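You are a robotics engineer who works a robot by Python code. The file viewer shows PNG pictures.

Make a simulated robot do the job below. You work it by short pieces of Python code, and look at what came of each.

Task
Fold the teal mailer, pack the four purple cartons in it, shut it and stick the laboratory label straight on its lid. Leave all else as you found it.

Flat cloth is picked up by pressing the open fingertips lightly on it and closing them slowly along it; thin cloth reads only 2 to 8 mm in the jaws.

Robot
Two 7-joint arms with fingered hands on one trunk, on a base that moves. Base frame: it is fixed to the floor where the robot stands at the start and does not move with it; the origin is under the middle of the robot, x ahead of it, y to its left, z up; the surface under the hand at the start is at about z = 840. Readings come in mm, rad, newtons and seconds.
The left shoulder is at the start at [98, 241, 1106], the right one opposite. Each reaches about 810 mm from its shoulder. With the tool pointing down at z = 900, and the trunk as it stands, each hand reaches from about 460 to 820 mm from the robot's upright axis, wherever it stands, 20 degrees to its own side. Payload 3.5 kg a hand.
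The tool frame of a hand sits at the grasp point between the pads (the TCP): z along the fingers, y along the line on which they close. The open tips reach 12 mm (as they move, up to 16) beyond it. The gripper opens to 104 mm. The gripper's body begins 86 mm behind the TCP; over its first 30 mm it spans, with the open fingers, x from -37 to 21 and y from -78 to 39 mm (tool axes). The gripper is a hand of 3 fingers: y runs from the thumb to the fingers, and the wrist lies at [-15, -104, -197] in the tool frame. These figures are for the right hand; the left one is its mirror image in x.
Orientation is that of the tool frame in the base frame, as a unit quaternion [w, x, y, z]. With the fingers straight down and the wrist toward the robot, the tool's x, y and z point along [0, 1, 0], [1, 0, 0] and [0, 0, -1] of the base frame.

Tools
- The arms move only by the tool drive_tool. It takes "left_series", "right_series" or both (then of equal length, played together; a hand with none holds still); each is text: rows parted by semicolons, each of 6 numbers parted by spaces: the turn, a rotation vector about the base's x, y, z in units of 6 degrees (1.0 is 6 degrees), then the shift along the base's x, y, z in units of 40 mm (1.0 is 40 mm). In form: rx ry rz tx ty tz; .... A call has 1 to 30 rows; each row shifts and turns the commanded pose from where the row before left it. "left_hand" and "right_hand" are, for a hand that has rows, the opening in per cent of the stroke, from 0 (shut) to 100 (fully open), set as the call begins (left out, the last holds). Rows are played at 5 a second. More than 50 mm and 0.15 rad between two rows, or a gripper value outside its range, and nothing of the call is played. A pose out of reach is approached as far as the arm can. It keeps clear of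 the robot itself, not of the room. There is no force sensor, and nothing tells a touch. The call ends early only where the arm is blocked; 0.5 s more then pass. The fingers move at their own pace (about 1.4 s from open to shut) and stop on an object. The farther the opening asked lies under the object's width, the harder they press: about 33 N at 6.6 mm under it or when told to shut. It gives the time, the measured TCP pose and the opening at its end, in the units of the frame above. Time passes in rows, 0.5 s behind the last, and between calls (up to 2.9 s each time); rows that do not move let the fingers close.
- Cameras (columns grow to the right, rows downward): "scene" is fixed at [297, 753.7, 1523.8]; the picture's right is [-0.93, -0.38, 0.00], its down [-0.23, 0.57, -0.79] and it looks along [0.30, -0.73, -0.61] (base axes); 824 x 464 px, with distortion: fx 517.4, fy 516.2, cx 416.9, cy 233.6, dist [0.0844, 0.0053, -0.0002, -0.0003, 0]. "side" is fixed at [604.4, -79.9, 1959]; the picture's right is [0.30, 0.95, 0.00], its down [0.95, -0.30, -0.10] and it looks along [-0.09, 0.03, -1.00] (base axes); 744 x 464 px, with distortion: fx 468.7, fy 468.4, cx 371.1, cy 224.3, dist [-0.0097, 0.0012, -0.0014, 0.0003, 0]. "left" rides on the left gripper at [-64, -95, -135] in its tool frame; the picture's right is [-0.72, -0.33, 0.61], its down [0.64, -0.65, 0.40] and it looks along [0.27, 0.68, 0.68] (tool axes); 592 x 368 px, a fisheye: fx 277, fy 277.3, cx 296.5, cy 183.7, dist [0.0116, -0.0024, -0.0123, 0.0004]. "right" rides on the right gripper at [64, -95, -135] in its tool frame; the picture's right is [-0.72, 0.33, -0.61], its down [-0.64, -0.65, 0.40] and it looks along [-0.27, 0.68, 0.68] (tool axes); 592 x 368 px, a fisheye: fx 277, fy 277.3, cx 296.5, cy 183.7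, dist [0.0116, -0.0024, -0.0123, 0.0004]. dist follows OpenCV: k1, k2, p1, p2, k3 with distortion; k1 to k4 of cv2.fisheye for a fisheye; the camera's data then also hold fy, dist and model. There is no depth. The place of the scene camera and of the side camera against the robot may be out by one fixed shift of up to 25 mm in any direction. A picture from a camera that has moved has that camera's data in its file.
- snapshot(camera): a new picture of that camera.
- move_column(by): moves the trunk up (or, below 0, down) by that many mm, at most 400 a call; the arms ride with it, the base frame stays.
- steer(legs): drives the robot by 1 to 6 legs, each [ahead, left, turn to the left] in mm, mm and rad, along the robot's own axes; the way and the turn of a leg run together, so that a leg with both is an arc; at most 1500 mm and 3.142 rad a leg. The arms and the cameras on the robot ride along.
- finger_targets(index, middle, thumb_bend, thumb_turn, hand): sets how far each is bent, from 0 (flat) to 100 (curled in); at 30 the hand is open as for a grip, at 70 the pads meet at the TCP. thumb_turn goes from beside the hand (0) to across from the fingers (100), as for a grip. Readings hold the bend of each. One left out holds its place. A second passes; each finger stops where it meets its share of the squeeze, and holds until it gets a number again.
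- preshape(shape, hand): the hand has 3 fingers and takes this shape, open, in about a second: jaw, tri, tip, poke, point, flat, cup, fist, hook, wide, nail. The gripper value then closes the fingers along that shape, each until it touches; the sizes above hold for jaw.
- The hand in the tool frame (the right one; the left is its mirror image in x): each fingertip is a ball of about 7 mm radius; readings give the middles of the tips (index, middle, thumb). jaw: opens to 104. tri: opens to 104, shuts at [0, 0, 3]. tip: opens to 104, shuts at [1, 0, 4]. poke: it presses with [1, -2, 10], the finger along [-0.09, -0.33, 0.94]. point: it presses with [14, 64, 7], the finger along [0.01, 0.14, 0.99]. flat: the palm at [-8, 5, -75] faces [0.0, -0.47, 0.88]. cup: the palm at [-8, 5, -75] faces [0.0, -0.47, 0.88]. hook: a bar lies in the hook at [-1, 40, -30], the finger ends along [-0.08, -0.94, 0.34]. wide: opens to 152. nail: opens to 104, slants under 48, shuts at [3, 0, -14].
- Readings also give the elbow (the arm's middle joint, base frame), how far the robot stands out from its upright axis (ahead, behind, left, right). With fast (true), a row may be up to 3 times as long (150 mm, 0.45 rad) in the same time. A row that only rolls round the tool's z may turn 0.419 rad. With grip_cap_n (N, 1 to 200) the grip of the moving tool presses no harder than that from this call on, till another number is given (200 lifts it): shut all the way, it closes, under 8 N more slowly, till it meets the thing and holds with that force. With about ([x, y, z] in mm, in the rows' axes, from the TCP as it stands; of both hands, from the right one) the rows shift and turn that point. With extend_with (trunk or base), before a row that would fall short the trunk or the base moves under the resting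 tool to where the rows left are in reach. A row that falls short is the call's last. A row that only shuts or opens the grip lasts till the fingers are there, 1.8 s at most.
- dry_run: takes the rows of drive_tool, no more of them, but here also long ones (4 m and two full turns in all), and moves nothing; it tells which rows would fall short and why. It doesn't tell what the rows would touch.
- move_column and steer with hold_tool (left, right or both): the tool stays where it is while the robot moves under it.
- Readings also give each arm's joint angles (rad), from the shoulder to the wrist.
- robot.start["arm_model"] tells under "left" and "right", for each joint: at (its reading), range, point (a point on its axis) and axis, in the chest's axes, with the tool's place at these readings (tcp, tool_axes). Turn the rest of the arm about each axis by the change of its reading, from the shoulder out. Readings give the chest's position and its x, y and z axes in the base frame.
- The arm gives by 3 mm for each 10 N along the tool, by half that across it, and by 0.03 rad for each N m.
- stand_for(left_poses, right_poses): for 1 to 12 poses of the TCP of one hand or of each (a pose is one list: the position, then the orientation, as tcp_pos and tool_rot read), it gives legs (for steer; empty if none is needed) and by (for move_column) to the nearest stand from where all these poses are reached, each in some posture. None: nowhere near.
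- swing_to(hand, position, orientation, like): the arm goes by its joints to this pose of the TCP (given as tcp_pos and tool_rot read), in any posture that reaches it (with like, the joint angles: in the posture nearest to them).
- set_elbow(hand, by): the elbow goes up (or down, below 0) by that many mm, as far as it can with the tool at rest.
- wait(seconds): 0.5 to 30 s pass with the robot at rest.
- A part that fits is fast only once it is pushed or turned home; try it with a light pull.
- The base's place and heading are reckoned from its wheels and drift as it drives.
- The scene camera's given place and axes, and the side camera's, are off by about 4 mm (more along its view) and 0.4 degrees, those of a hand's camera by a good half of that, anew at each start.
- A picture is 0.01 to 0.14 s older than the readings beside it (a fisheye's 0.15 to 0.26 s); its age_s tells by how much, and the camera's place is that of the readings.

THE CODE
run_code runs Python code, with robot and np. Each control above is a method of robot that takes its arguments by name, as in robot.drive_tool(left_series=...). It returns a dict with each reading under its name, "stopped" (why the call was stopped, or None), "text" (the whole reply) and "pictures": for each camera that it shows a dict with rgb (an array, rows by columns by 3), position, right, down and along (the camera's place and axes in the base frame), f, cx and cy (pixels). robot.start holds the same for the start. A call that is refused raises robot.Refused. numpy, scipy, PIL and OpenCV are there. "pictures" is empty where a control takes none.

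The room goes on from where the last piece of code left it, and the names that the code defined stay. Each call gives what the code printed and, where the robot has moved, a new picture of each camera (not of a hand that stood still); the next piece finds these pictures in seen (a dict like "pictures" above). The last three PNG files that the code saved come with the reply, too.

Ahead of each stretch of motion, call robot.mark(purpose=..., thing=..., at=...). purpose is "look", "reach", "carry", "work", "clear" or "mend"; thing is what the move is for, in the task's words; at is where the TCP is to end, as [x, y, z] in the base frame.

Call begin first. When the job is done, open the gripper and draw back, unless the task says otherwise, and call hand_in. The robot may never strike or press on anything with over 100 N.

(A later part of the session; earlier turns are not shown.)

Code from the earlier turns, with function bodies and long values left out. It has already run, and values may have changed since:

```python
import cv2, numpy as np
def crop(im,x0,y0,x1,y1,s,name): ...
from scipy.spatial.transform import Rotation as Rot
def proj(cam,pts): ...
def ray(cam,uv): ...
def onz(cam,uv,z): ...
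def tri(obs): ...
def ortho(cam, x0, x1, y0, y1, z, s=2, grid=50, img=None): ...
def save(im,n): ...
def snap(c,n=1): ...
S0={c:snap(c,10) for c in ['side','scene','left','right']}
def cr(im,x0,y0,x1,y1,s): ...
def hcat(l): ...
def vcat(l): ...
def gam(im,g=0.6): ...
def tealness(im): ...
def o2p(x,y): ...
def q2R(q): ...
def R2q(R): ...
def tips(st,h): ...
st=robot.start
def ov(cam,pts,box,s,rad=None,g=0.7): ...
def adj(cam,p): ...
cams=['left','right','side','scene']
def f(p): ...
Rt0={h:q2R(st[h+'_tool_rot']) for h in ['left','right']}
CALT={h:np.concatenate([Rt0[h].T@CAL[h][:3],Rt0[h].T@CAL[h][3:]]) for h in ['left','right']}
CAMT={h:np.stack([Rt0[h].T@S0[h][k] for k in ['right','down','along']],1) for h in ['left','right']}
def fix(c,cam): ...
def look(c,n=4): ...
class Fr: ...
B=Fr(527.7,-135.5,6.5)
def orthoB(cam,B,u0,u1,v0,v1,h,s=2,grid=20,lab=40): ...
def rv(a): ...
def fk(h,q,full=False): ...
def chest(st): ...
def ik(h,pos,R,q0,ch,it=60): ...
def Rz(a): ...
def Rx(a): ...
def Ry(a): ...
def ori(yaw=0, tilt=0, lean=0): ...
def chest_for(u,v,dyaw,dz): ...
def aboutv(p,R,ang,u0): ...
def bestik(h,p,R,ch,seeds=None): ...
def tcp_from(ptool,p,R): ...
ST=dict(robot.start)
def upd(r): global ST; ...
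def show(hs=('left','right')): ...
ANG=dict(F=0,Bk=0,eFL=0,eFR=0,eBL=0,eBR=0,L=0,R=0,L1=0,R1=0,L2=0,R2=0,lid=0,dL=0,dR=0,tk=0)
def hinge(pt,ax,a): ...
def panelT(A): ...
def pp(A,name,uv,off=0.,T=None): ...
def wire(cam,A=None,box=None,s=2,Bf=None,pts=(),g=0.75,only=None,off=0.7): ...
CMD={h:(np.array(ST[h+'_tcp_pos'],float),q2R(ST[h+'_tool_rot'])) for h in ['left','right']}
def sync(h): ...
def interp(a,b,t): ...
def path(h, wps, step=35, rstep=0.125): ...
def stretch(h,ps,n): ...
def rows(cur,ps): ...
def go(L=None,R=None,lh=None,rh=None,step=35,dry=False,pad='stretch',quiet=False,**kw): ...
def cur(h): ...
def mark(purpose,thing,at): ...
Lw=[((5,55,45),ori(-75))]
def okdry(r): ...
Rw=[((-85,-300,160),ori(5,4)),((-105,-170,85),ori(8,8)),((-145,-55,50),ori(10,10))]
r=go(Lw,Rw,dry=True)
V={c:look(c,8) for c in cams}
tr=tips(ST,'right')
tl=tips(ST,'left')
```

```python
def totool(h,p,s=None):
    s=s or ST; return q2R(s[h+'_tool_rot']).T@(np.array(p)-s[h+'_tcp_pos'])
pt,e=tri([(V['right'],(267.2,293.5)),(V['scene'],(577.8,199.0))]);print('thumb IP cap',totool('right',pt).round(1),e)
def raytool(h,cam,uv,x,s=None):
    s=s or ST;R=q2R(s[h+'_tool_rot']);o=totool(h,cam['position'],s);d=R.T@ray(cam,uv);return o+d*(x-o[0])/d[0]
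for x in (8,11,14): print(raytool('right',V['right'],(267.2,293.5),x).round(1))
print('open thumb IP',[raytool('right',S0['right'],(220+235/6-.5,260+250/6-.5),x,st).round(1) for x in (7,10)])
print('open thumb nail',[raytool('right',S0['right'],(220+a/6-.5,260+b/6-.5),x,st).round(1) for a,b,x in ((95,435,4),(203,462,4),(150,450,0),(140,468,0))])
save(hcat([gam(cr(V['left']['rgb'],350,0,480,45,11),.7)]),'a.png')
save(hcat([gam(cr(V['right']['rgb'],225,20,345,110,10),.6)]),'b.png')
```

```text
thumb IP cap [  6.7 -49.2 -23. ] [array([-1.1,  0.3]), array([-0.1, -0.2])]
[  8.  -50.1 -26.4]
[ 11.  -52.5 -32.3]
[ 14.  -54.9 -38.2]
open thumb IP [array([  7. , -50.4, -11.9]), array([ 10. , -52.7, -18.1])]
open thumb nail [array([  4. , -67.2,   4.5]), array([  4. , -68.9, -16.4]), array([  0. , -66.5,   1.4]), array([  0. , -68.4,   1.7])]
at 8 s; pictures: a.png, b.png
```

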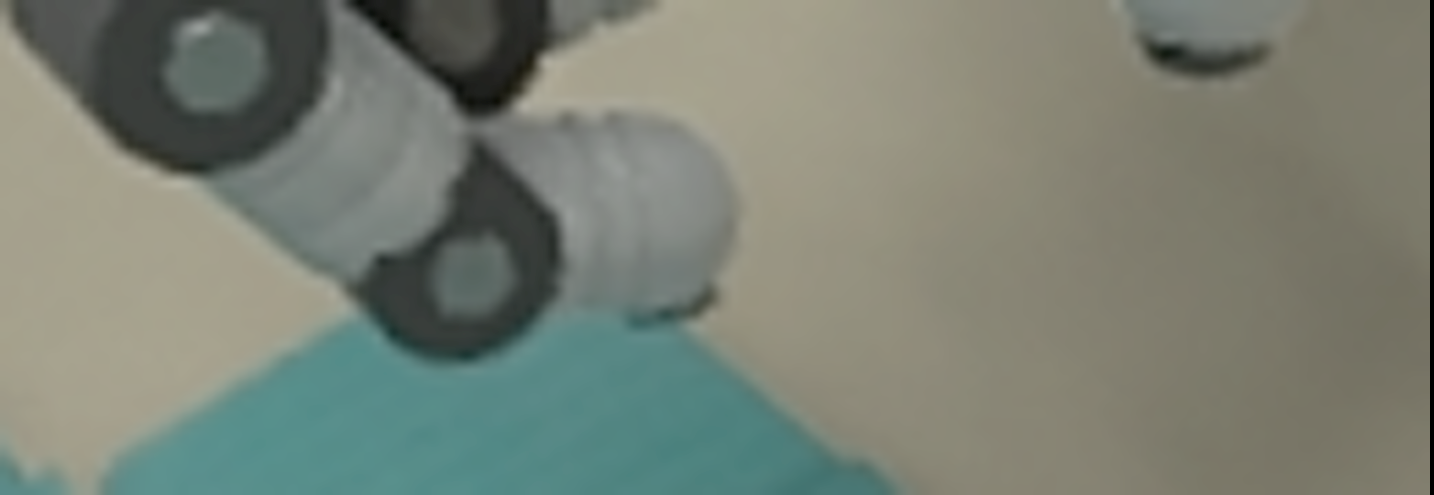

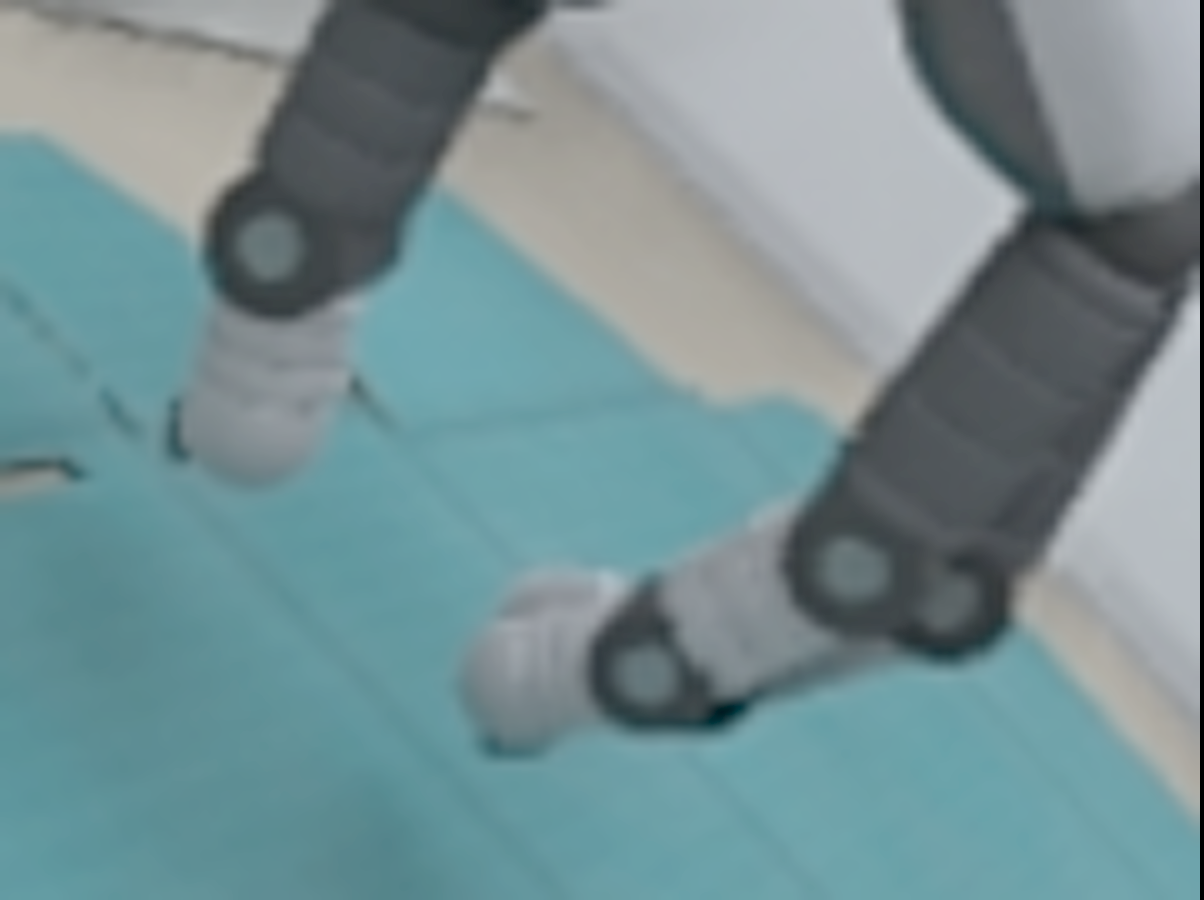

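```python
_go=go
def go(L=None,R=None,settle=True,**kw):
    if settle and not kw.get('dry'):
        return go2(L,R,**kw)
    return _go(L,R,**kw)
def go2(L=None,R=None,lh=None,rh=None,step=35,pad='stretch',quiet=False,hold=1,**kw):
    PS={}
    if L is not None: PS['left']=path('left',L,step)
    if R is not None: PS['right']=path('right',R,step)
    n=max(len(v) for v in PS.values())
    for h in PS:
        ps=stretch(h,PS[h],n) if pad=='stretch' else PS[h]+[PS[h][-1]]*(n-len(PS[h]))
        if hold:
            prev=([CMD[h]]+ps)[-2]; ps=ps[:-1]+[interp(prev,ps[-1],0.85)]+[ps[-1]]*hold
        PS[h]=ps
    n+=hold
    nc=int(np.ceil(n/30));cuts=np.linspace(0,n,nc+1).round().astype(int)
    for k,k1 in zip(cuts[:-1],cuts[1:]):
        a={h+'_series':rows(CMD[h],PS[h][k:k1]) for h in PS}
        if k==0:
            if lh is not None:a['left_hand']=lh
            if rh is not None:a['right_hand']=rh
        r=upd(robot.drive_tool(**a,**kw))
        if r['stopped']:
            print('STOPPED',r['stopped']);print(r['text'])
            for h in PS: sync(h)
            return r
        for h in PS: CMD[h]=PS[h][k1-1]
    extra=[l for l in r['text'].split('\n') if not any(l.startswith(x) for x in ('t:','left_','right_','trunk','robot x','stands','chest','left joints allow','right joints allow'))]
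    if extra: print(extra)
    if not quiet:
        for h in PS: rep(h)
    return r
def rep(h):
    e=B.R.T@(np.array(ST[h+'_tcp_pos'])-CMD[h][0]);a=np.degrees(B.R.T@Rot.from_matrix(q2R(ST[h+'_tool_rot'])@CMD[h][1].T).as_rotvec())
    P_,Rq=fk(h,ST[h+'_joint angles']);c,Rc=chest(ST)
    print(h,'err',e.round(1),a.round(1),'fkerr',(B.R.T@(Rc@P_+c-CMD[h][0])).round(1),'ft',ST[h+'_fingertips']);show([h])
THN=np.array([1.9,-25.1,-15.3])
def at(pt,p,R,*s): return (tcp_from(pt,p,R),R)+s
Rf=ori(0,7)
mark('reach','front wall of the teal mailer',tcp_from(THN,(-158,-55,8),Rf))
go([((5,55,20),ori(-75),20),((5,55,10),ori(-75),5)],[at(THN,(-158,-55,16),Rf,20),at(THN,(-158,-55,7),Rf,5)])
```

```text
left err [-0.  -1.7  5.5] [ 0.  -0.1  0.2] fkerr [ 1.1 -1.7  5.1] ft [[-6.3, 20.0, 3.9], [11.9, 19.3, 3.5], [0.4, -20.9, 2.6]]
left tcp [ 5.  53.3 15.5] open 25.3 tips [[4.1, 32.3, 11.6], [21.5, 37.8, 12.0], [-0.1, 73.6, 12.9]] q [1.114, 0.37, -1.168, 1.368, 1.307, -1.026, -0.508]
right err [-1.2  1.4  1.7] [-0.2 -0.2 -0. ] fkerr [-0.7  0.7  1. ] ft [[1.9, 26.0, -13.9], [-9.0, -3.8, -47.0], [1.9, -25.1, -15.3]]
right tcp [-132.4  -55.5   -3.4] open 36.7 tips [[-108.4, -53.5, 13.6], [-142.1, -64.3, 42.8], [-159.3, -53.5, 8.6]] q [0.283, 0.382, -0.909, 2.248, -0.269, -1.585, 0.93]
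at 9 s; pictures: scene, right, left, side
```

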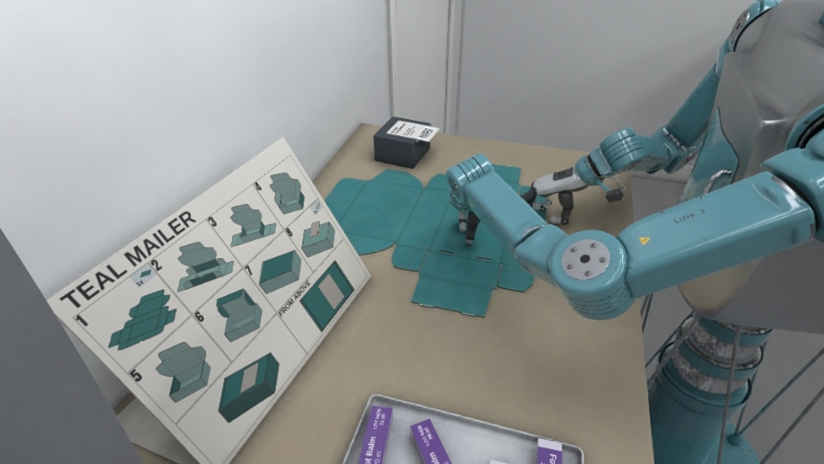

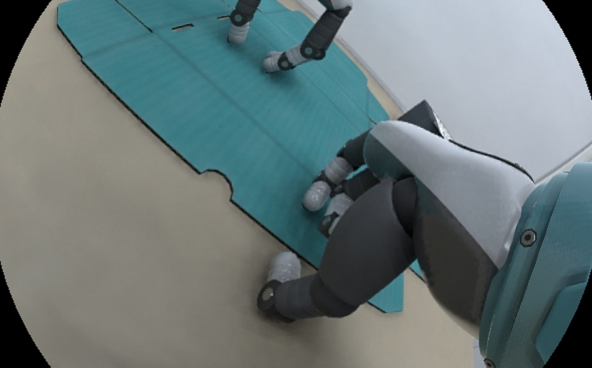

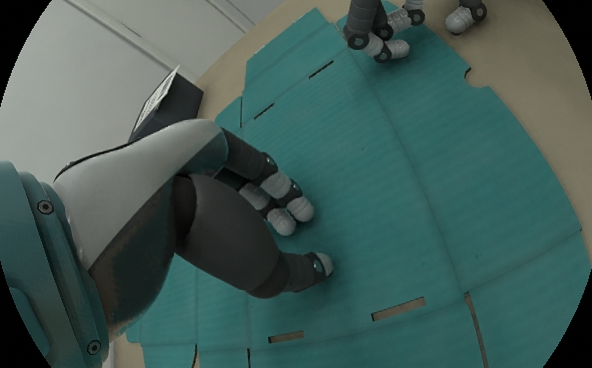

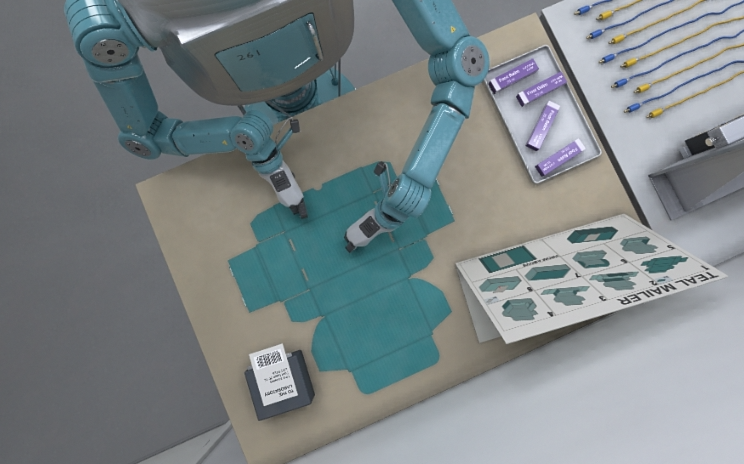

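```python
def views(n=5):
    global V
    V={c:look(c,n) for c in cams}; return V
views(8);S3=V
tr=tips(ST,'right');tl=tips(ST,'left')
save(gam(cr(V['left']['rgb'],330,0,510,100,8),.7),'a.png')
save(wire(V['right'],box=(40,0,420,340),s=3,pts=np.vstack([tl,tr])),'b.png')
save(wire(V['left'],box=(230,0,592,368),s=3,pts=np.vstack([tl,tr])),'c.png')
```

```text
at 9 s; pictures: a.png, b.png, c.png
```

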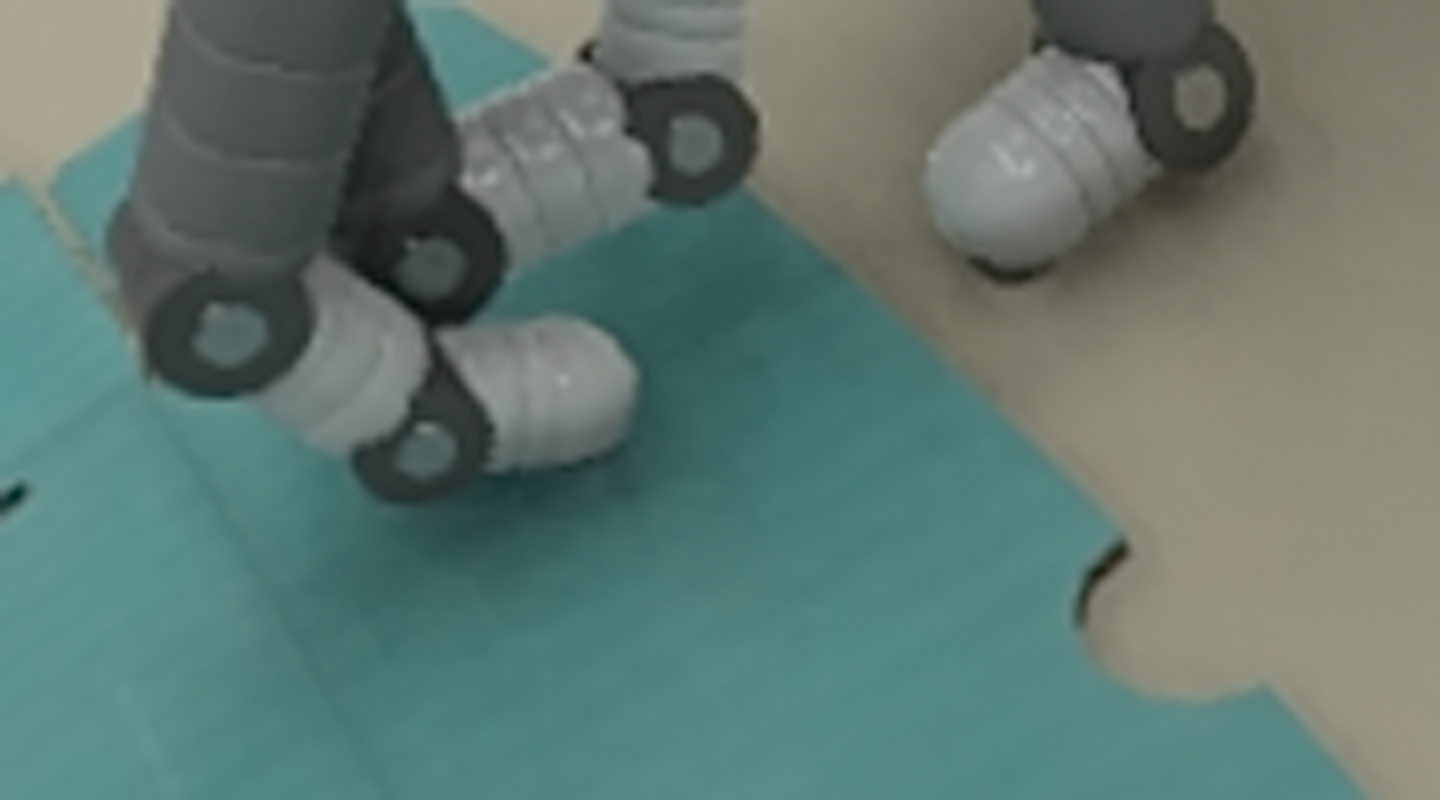

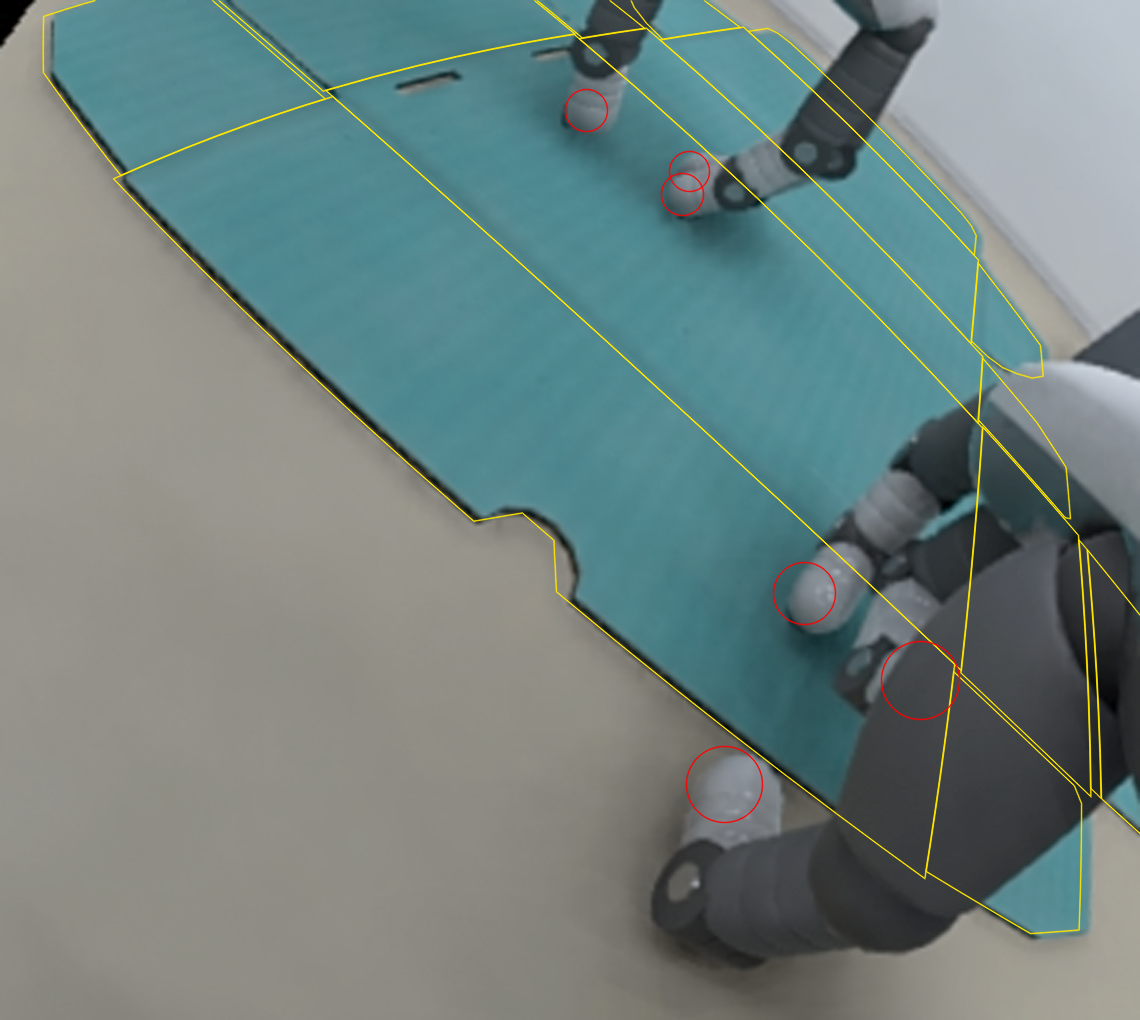

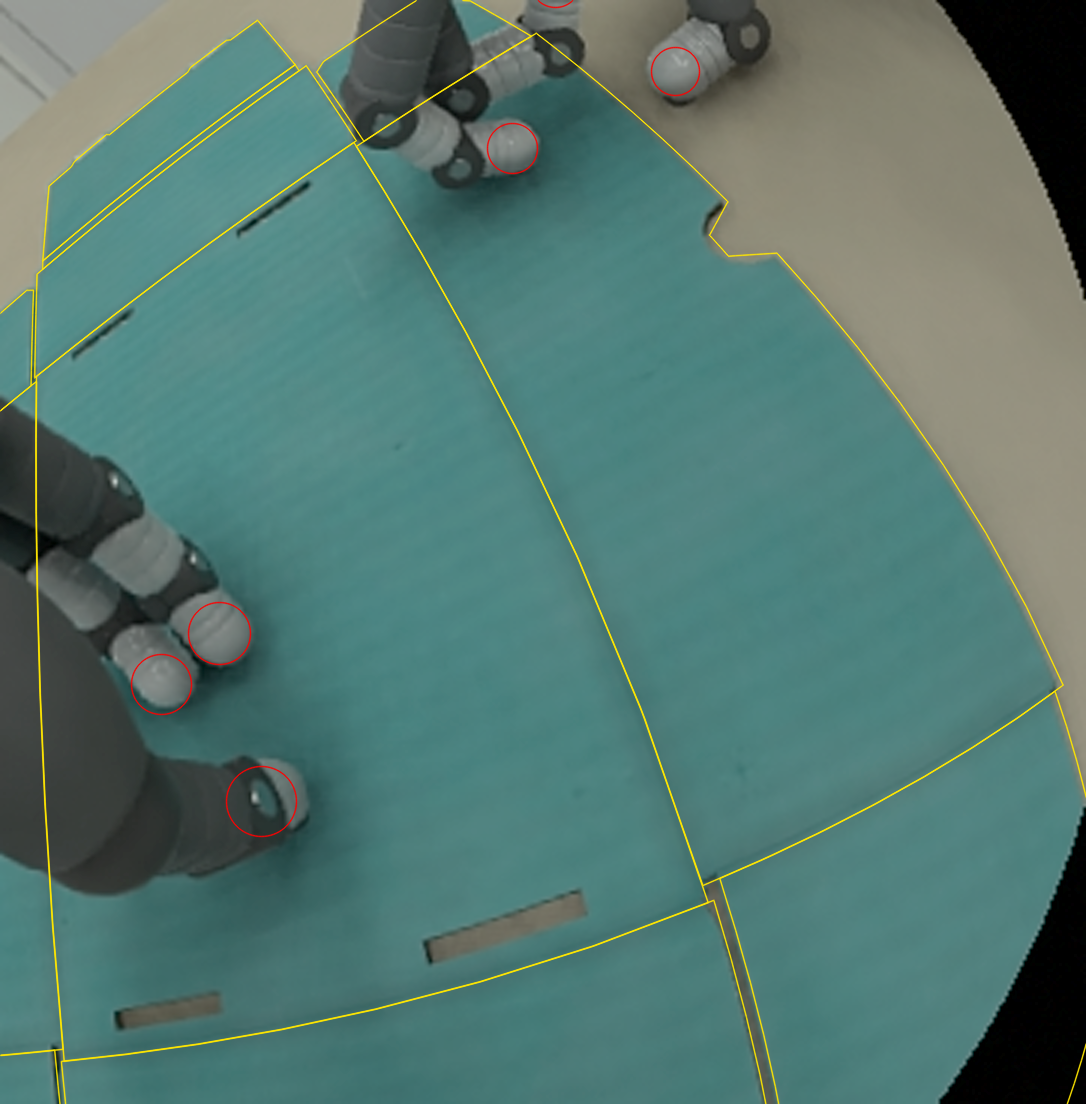

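```python
mark('work','front wall of the teal mailer',tcp_from(THN,(-141,-55,24),Rf))
go(R=[at(THN,(-152,-55,5.5),Rf,6),at(THN,(-144,-55,5.5),Rf,3)],hold=0)
go(R=[at(THN,(-143.5,-55,12),Rf,4),at(THN,(-141,-55,24),Rf,6)])
views();tr=tips(ST,'right');tl=tips(ST,'left')
save(gam(cr(V['left']['rgb'],330,0,510,100,8),.7),'a.png')
save(wire(V['right'],box=(40,0,420,340),s=3,pts=np.vstack([tl,tr])),'b.png')
```

```text
right err [-3.5  1.8  2.3] [-0.2  0.2  0.1] fkerr [-2.4  0.9  0.6] ft [[1.9, 26.0, -13.9], [-9.0, -3.8, -47.0], [0.9, -27.6, -15.9]]
right tcp [-120.7  -55.1   -4.3] open 37.7 tips [[-96.5, -53.1, 12.6], [-130.0, -63.9, 42.0], [-150.0, -54.2, 8.2]] q [0.319, 0.38, -0.901, 2.211, -0.232, -1.573, 0.93]
right err [-0.9  0.8  2.7] [-0.2 -0.2  0.1] fkerr [-1.8 -1.   0.8] ft [[1.9, 26.0, -13.9], [-9.0, -3.8, -47.0], [1.4, -25.7, -15.4]]
right tcp [-115.1  -56.1   14.6] open 36.6 tips [[-91.0, -54.2, 31.7], [-124.8, -65.0, 60.8], [-142.5, -54.7, 26.6]] q [0.347, 0.367, -0.881, 2.244, -0.209, -1.625, 0.902]
at 13 s; pictures: scene, right, side, a.png, b.png
```

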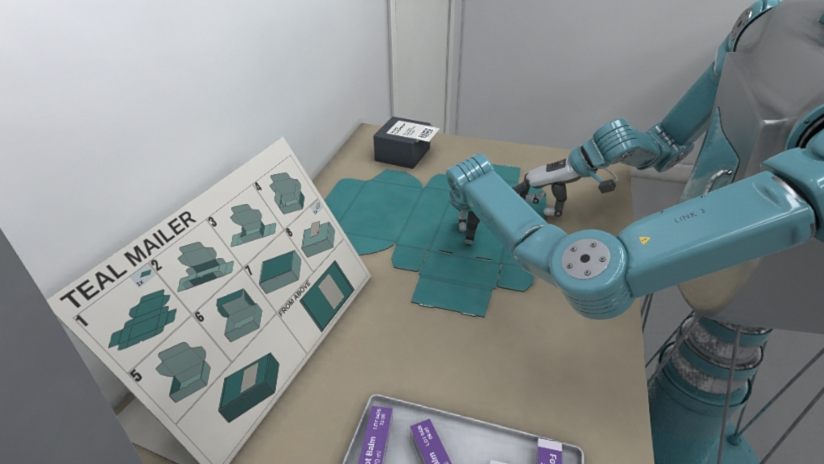

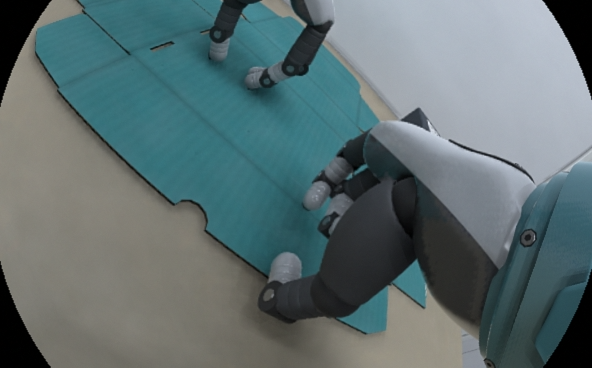

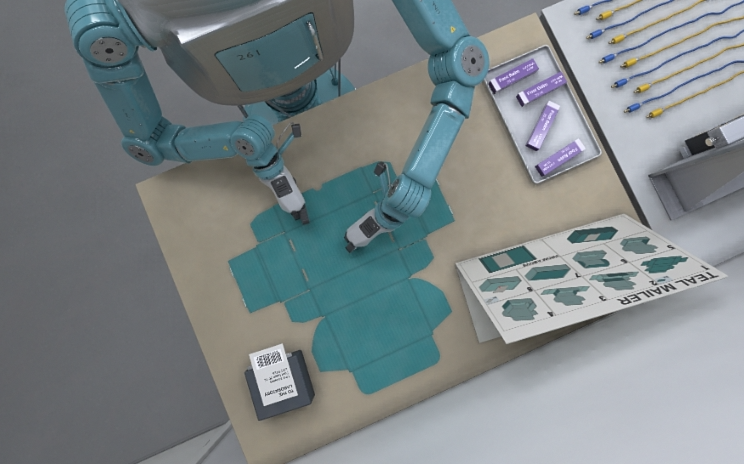

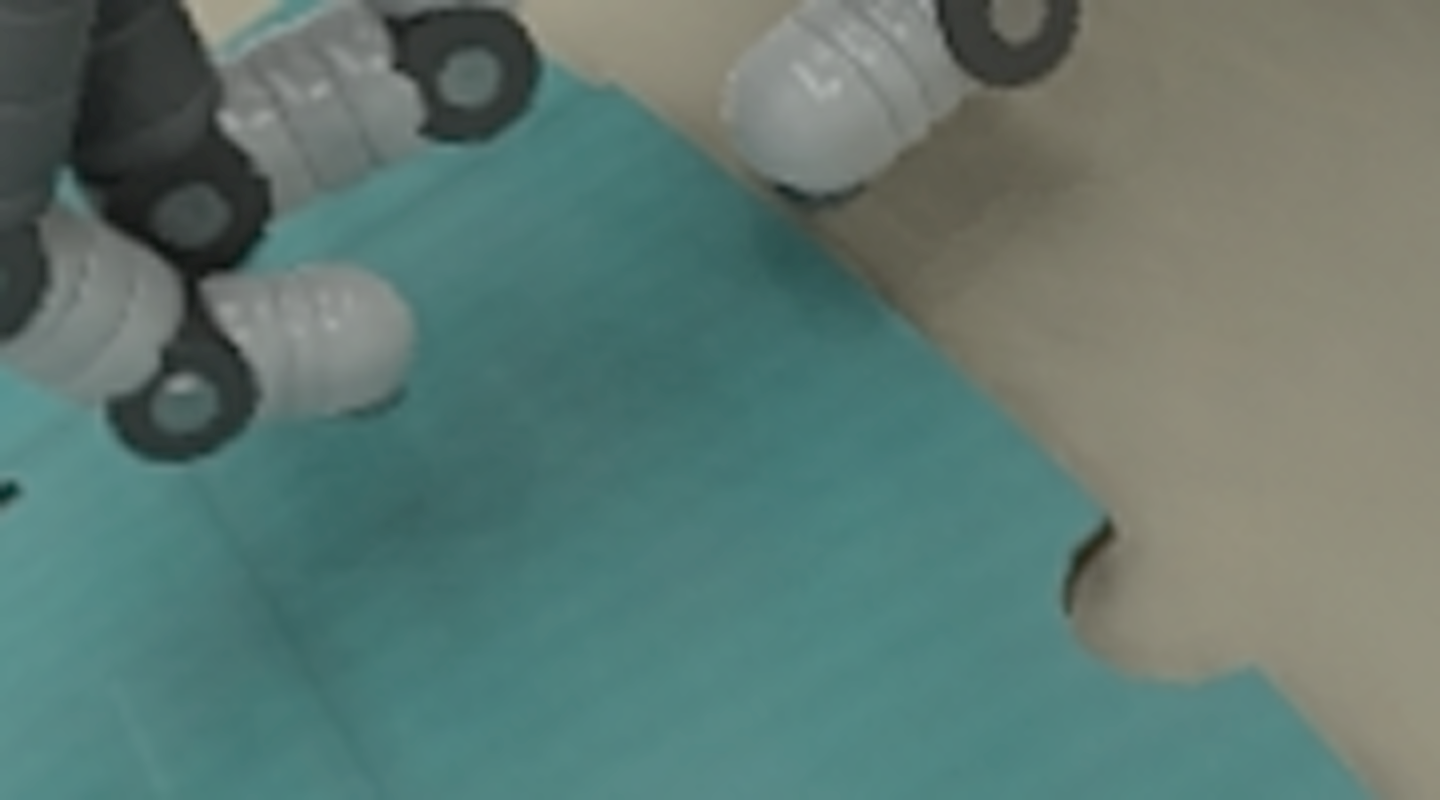

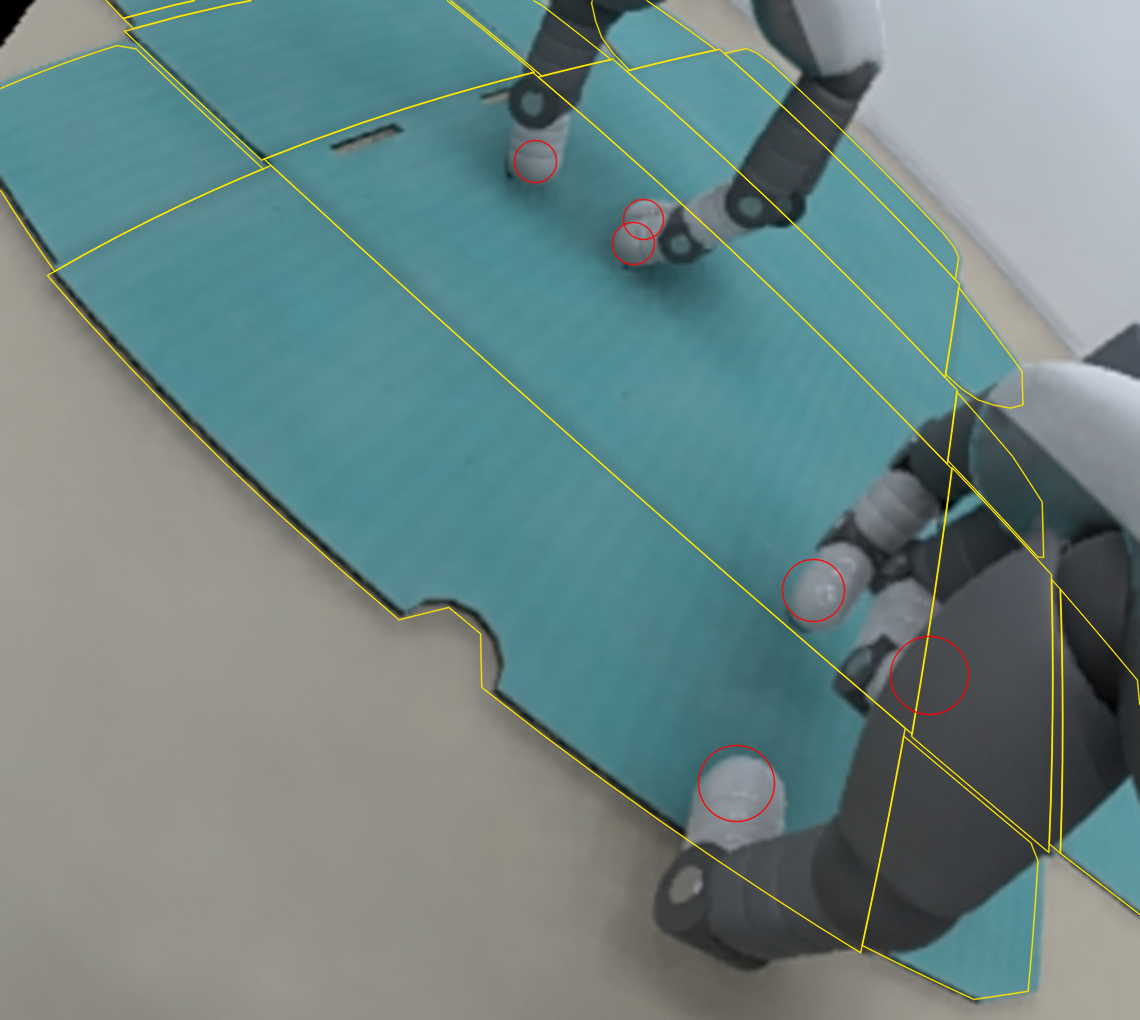

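```python
a=S3['left']['rgb'];b=V['left']['rgb']
d=np.clip(128+3*(b.astype(int)-a.astype(int)),0,255).astype(np.uint8)
save(hcat([cr(d,230,0,592,368,2),cr(b,230,0,592,368,2)]),'a.png')
A=dict(ANG);A['F']=3
save(wire(V['left'],A,box=(330,0,592,330),s=4),'b.png')
```

```text
at 13 s; pictures: a.png, b.png
```

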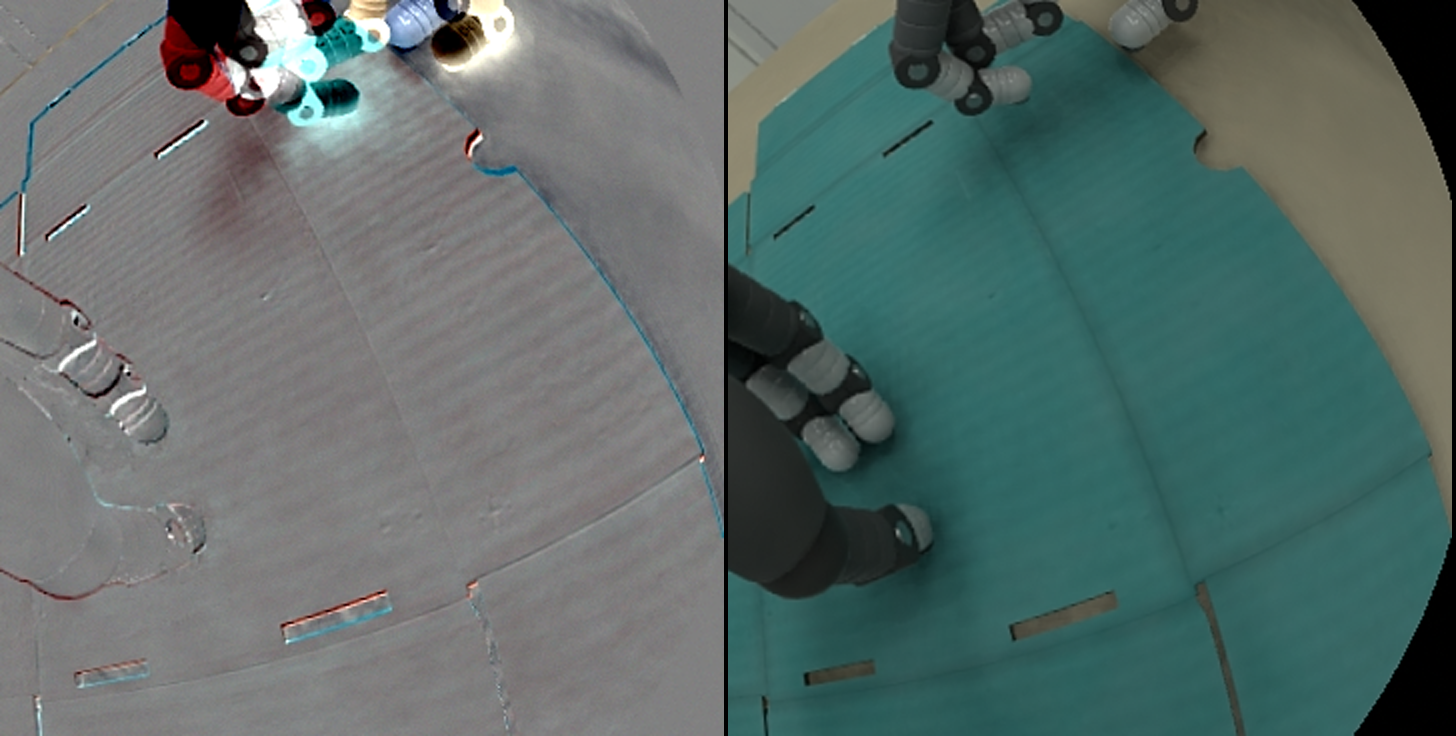

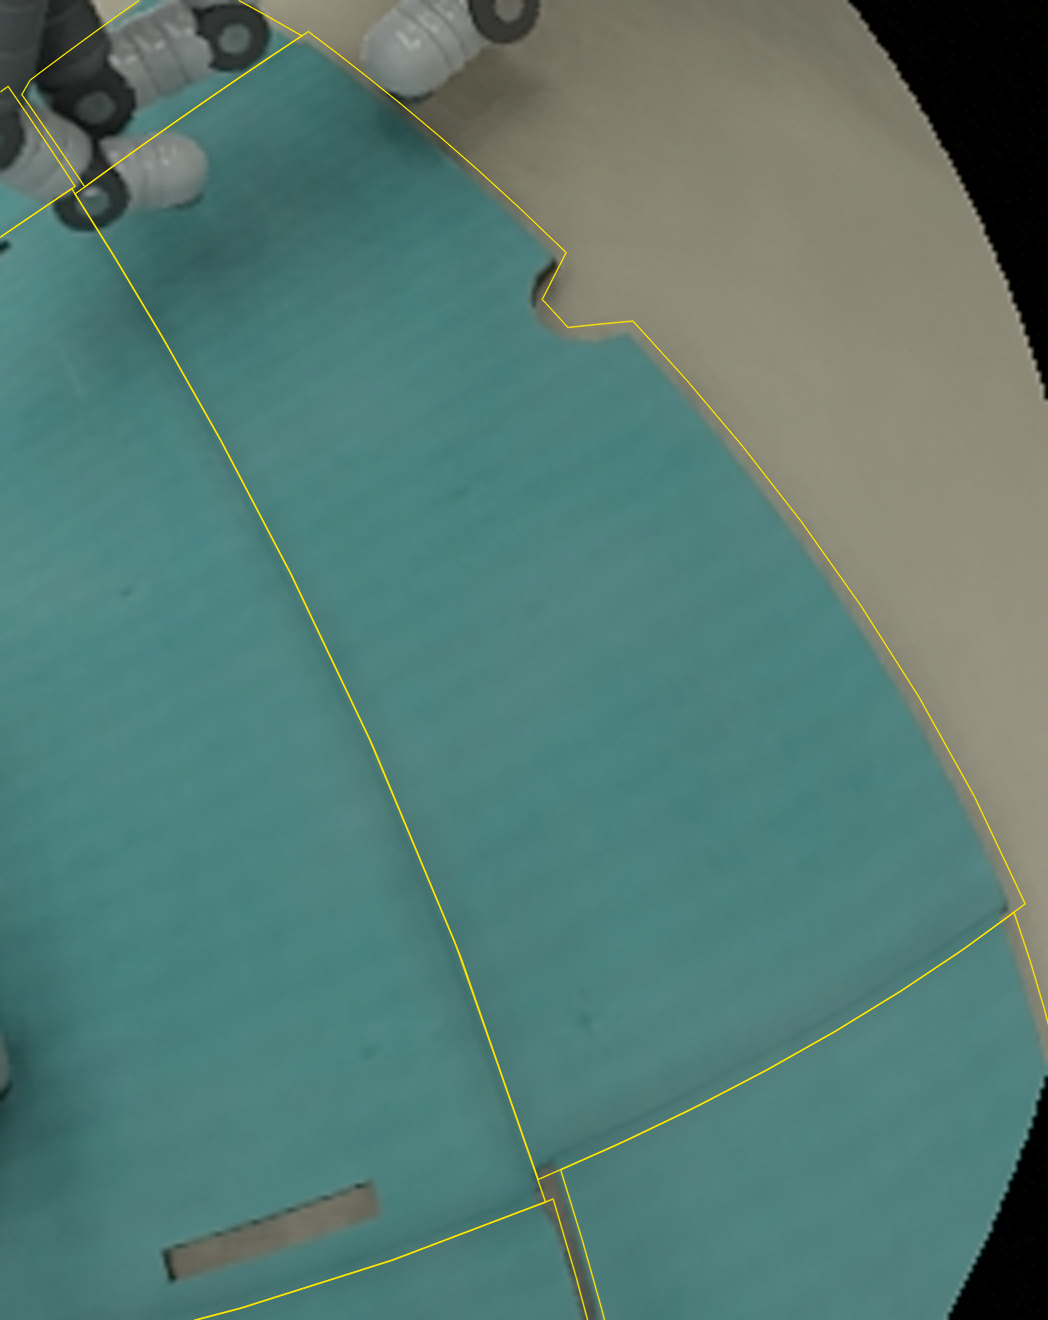

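```python
views(10)
o=[]
for c,bx,s in (('side',(220,150,470,400),3),('scene',(320,150,560,330),3)):
    d=np.clip(128+4*(V[c]['rgb'].astype(int)-S3[c]['rgb'].astype(int)),0,255).astype(np.uint8); o.append(cr(d,*bx,s))
save(hcat(o),'a.png')
def shift(a,b,box):
    A_=tealness(a)[box[1]:box[3],box[0]:box[2]];B_=tealness(b)[box[1]:box[3],box[0]:box[2]]
    w=np.eye(2,3,dtype=np.float32);_,w=cv2.findTransformECC(A_,B_,w,cv2.MOTION_TRANSLATION);return w[:,2].round(2)
for bx in [(222,245,262,320),(340,365,445,400),(430,195,462,230)]: print(shift(S3['side']['rgb'],V['side']['rgb'],bx))
```

```text
[0.16 0.44]
[0.49 0.08]
[ 0.   -0.07]
at 13 s; pictures: a.png
```

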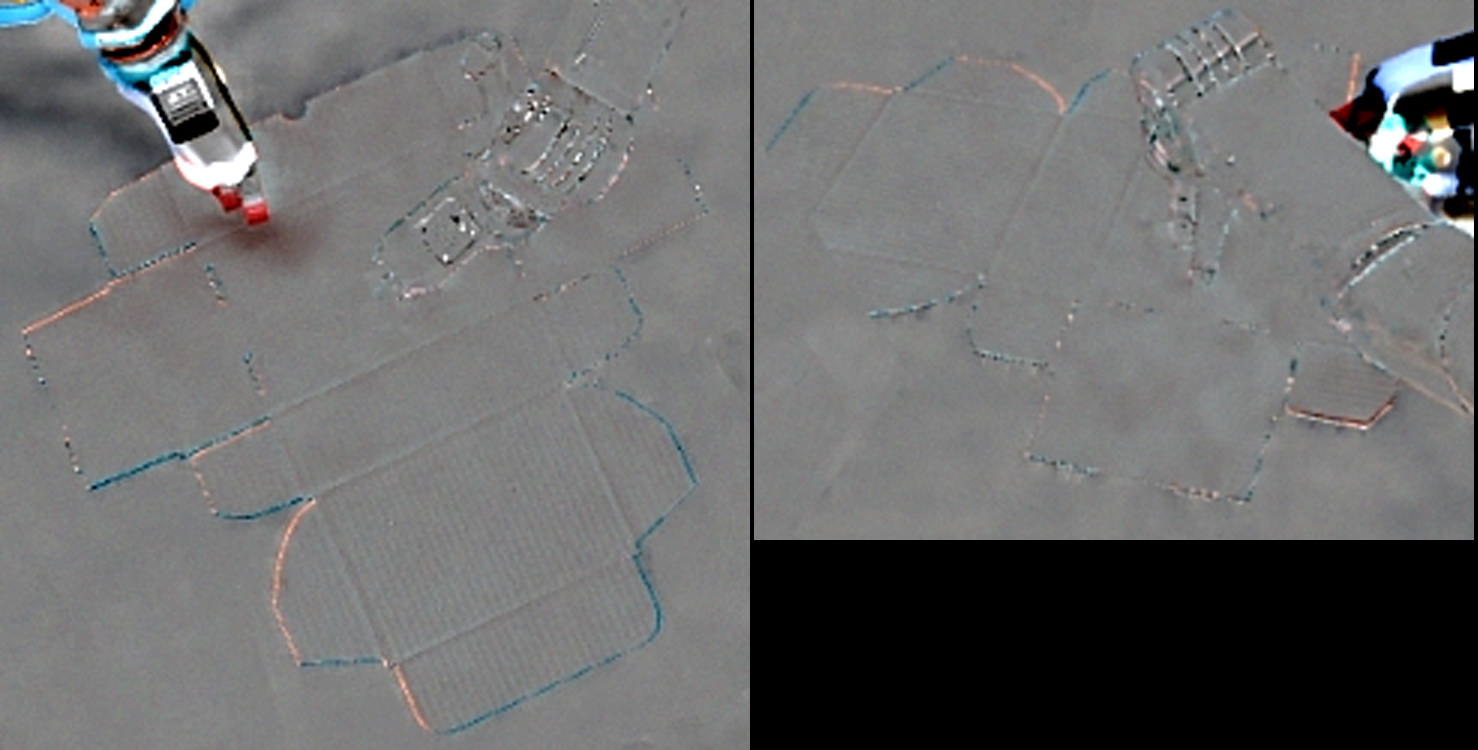

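```python
mark('mend','front wall of the teal mailer',tcp_from(THN,(-143,-55,6),Rf))
go(R=[at(THN,(-153,-55,17),Rf,10),at(THN,(-154,-55,6),Rf,6),at(THN,(-143,-55,6),Rf,3)])
views(8);tr=tips(ST,'right');tl=tips(ST,'left');S4=V
save(gam(cr(V['left']['rgb'],400,0,490,70,14),.7),'a.png')
save(gam(cr(V['right']['rgb'],220,220,340,330,9),.7),'b.png')
save(gam(cr(V['scene']['rgb'],530,190,580,230,20),.7),'c.png')
```

```text
right err [-2.5  0.9  3. ] [-0.1  0.2  0.2] fkerr [-3.4  0.3  1.5] ft [[1.9, 26.0, -13.9], [-9.0, -3.8, -47.0], [1.3, -28.3, -15.1]]
right tcp [-118.7  -56.    -3.1] open 37.6 tips [[-94.5, -54.0, 13.8], [-128.0, -65.0, 43.1], [-148.6, -54.8, 8.5]] q [0.314, 0.375, -0.89, 2.211, -0.23, -1.569, 0.922]
at 15 s; pictures: scene, right, side, a.png, b.png, c.png
```

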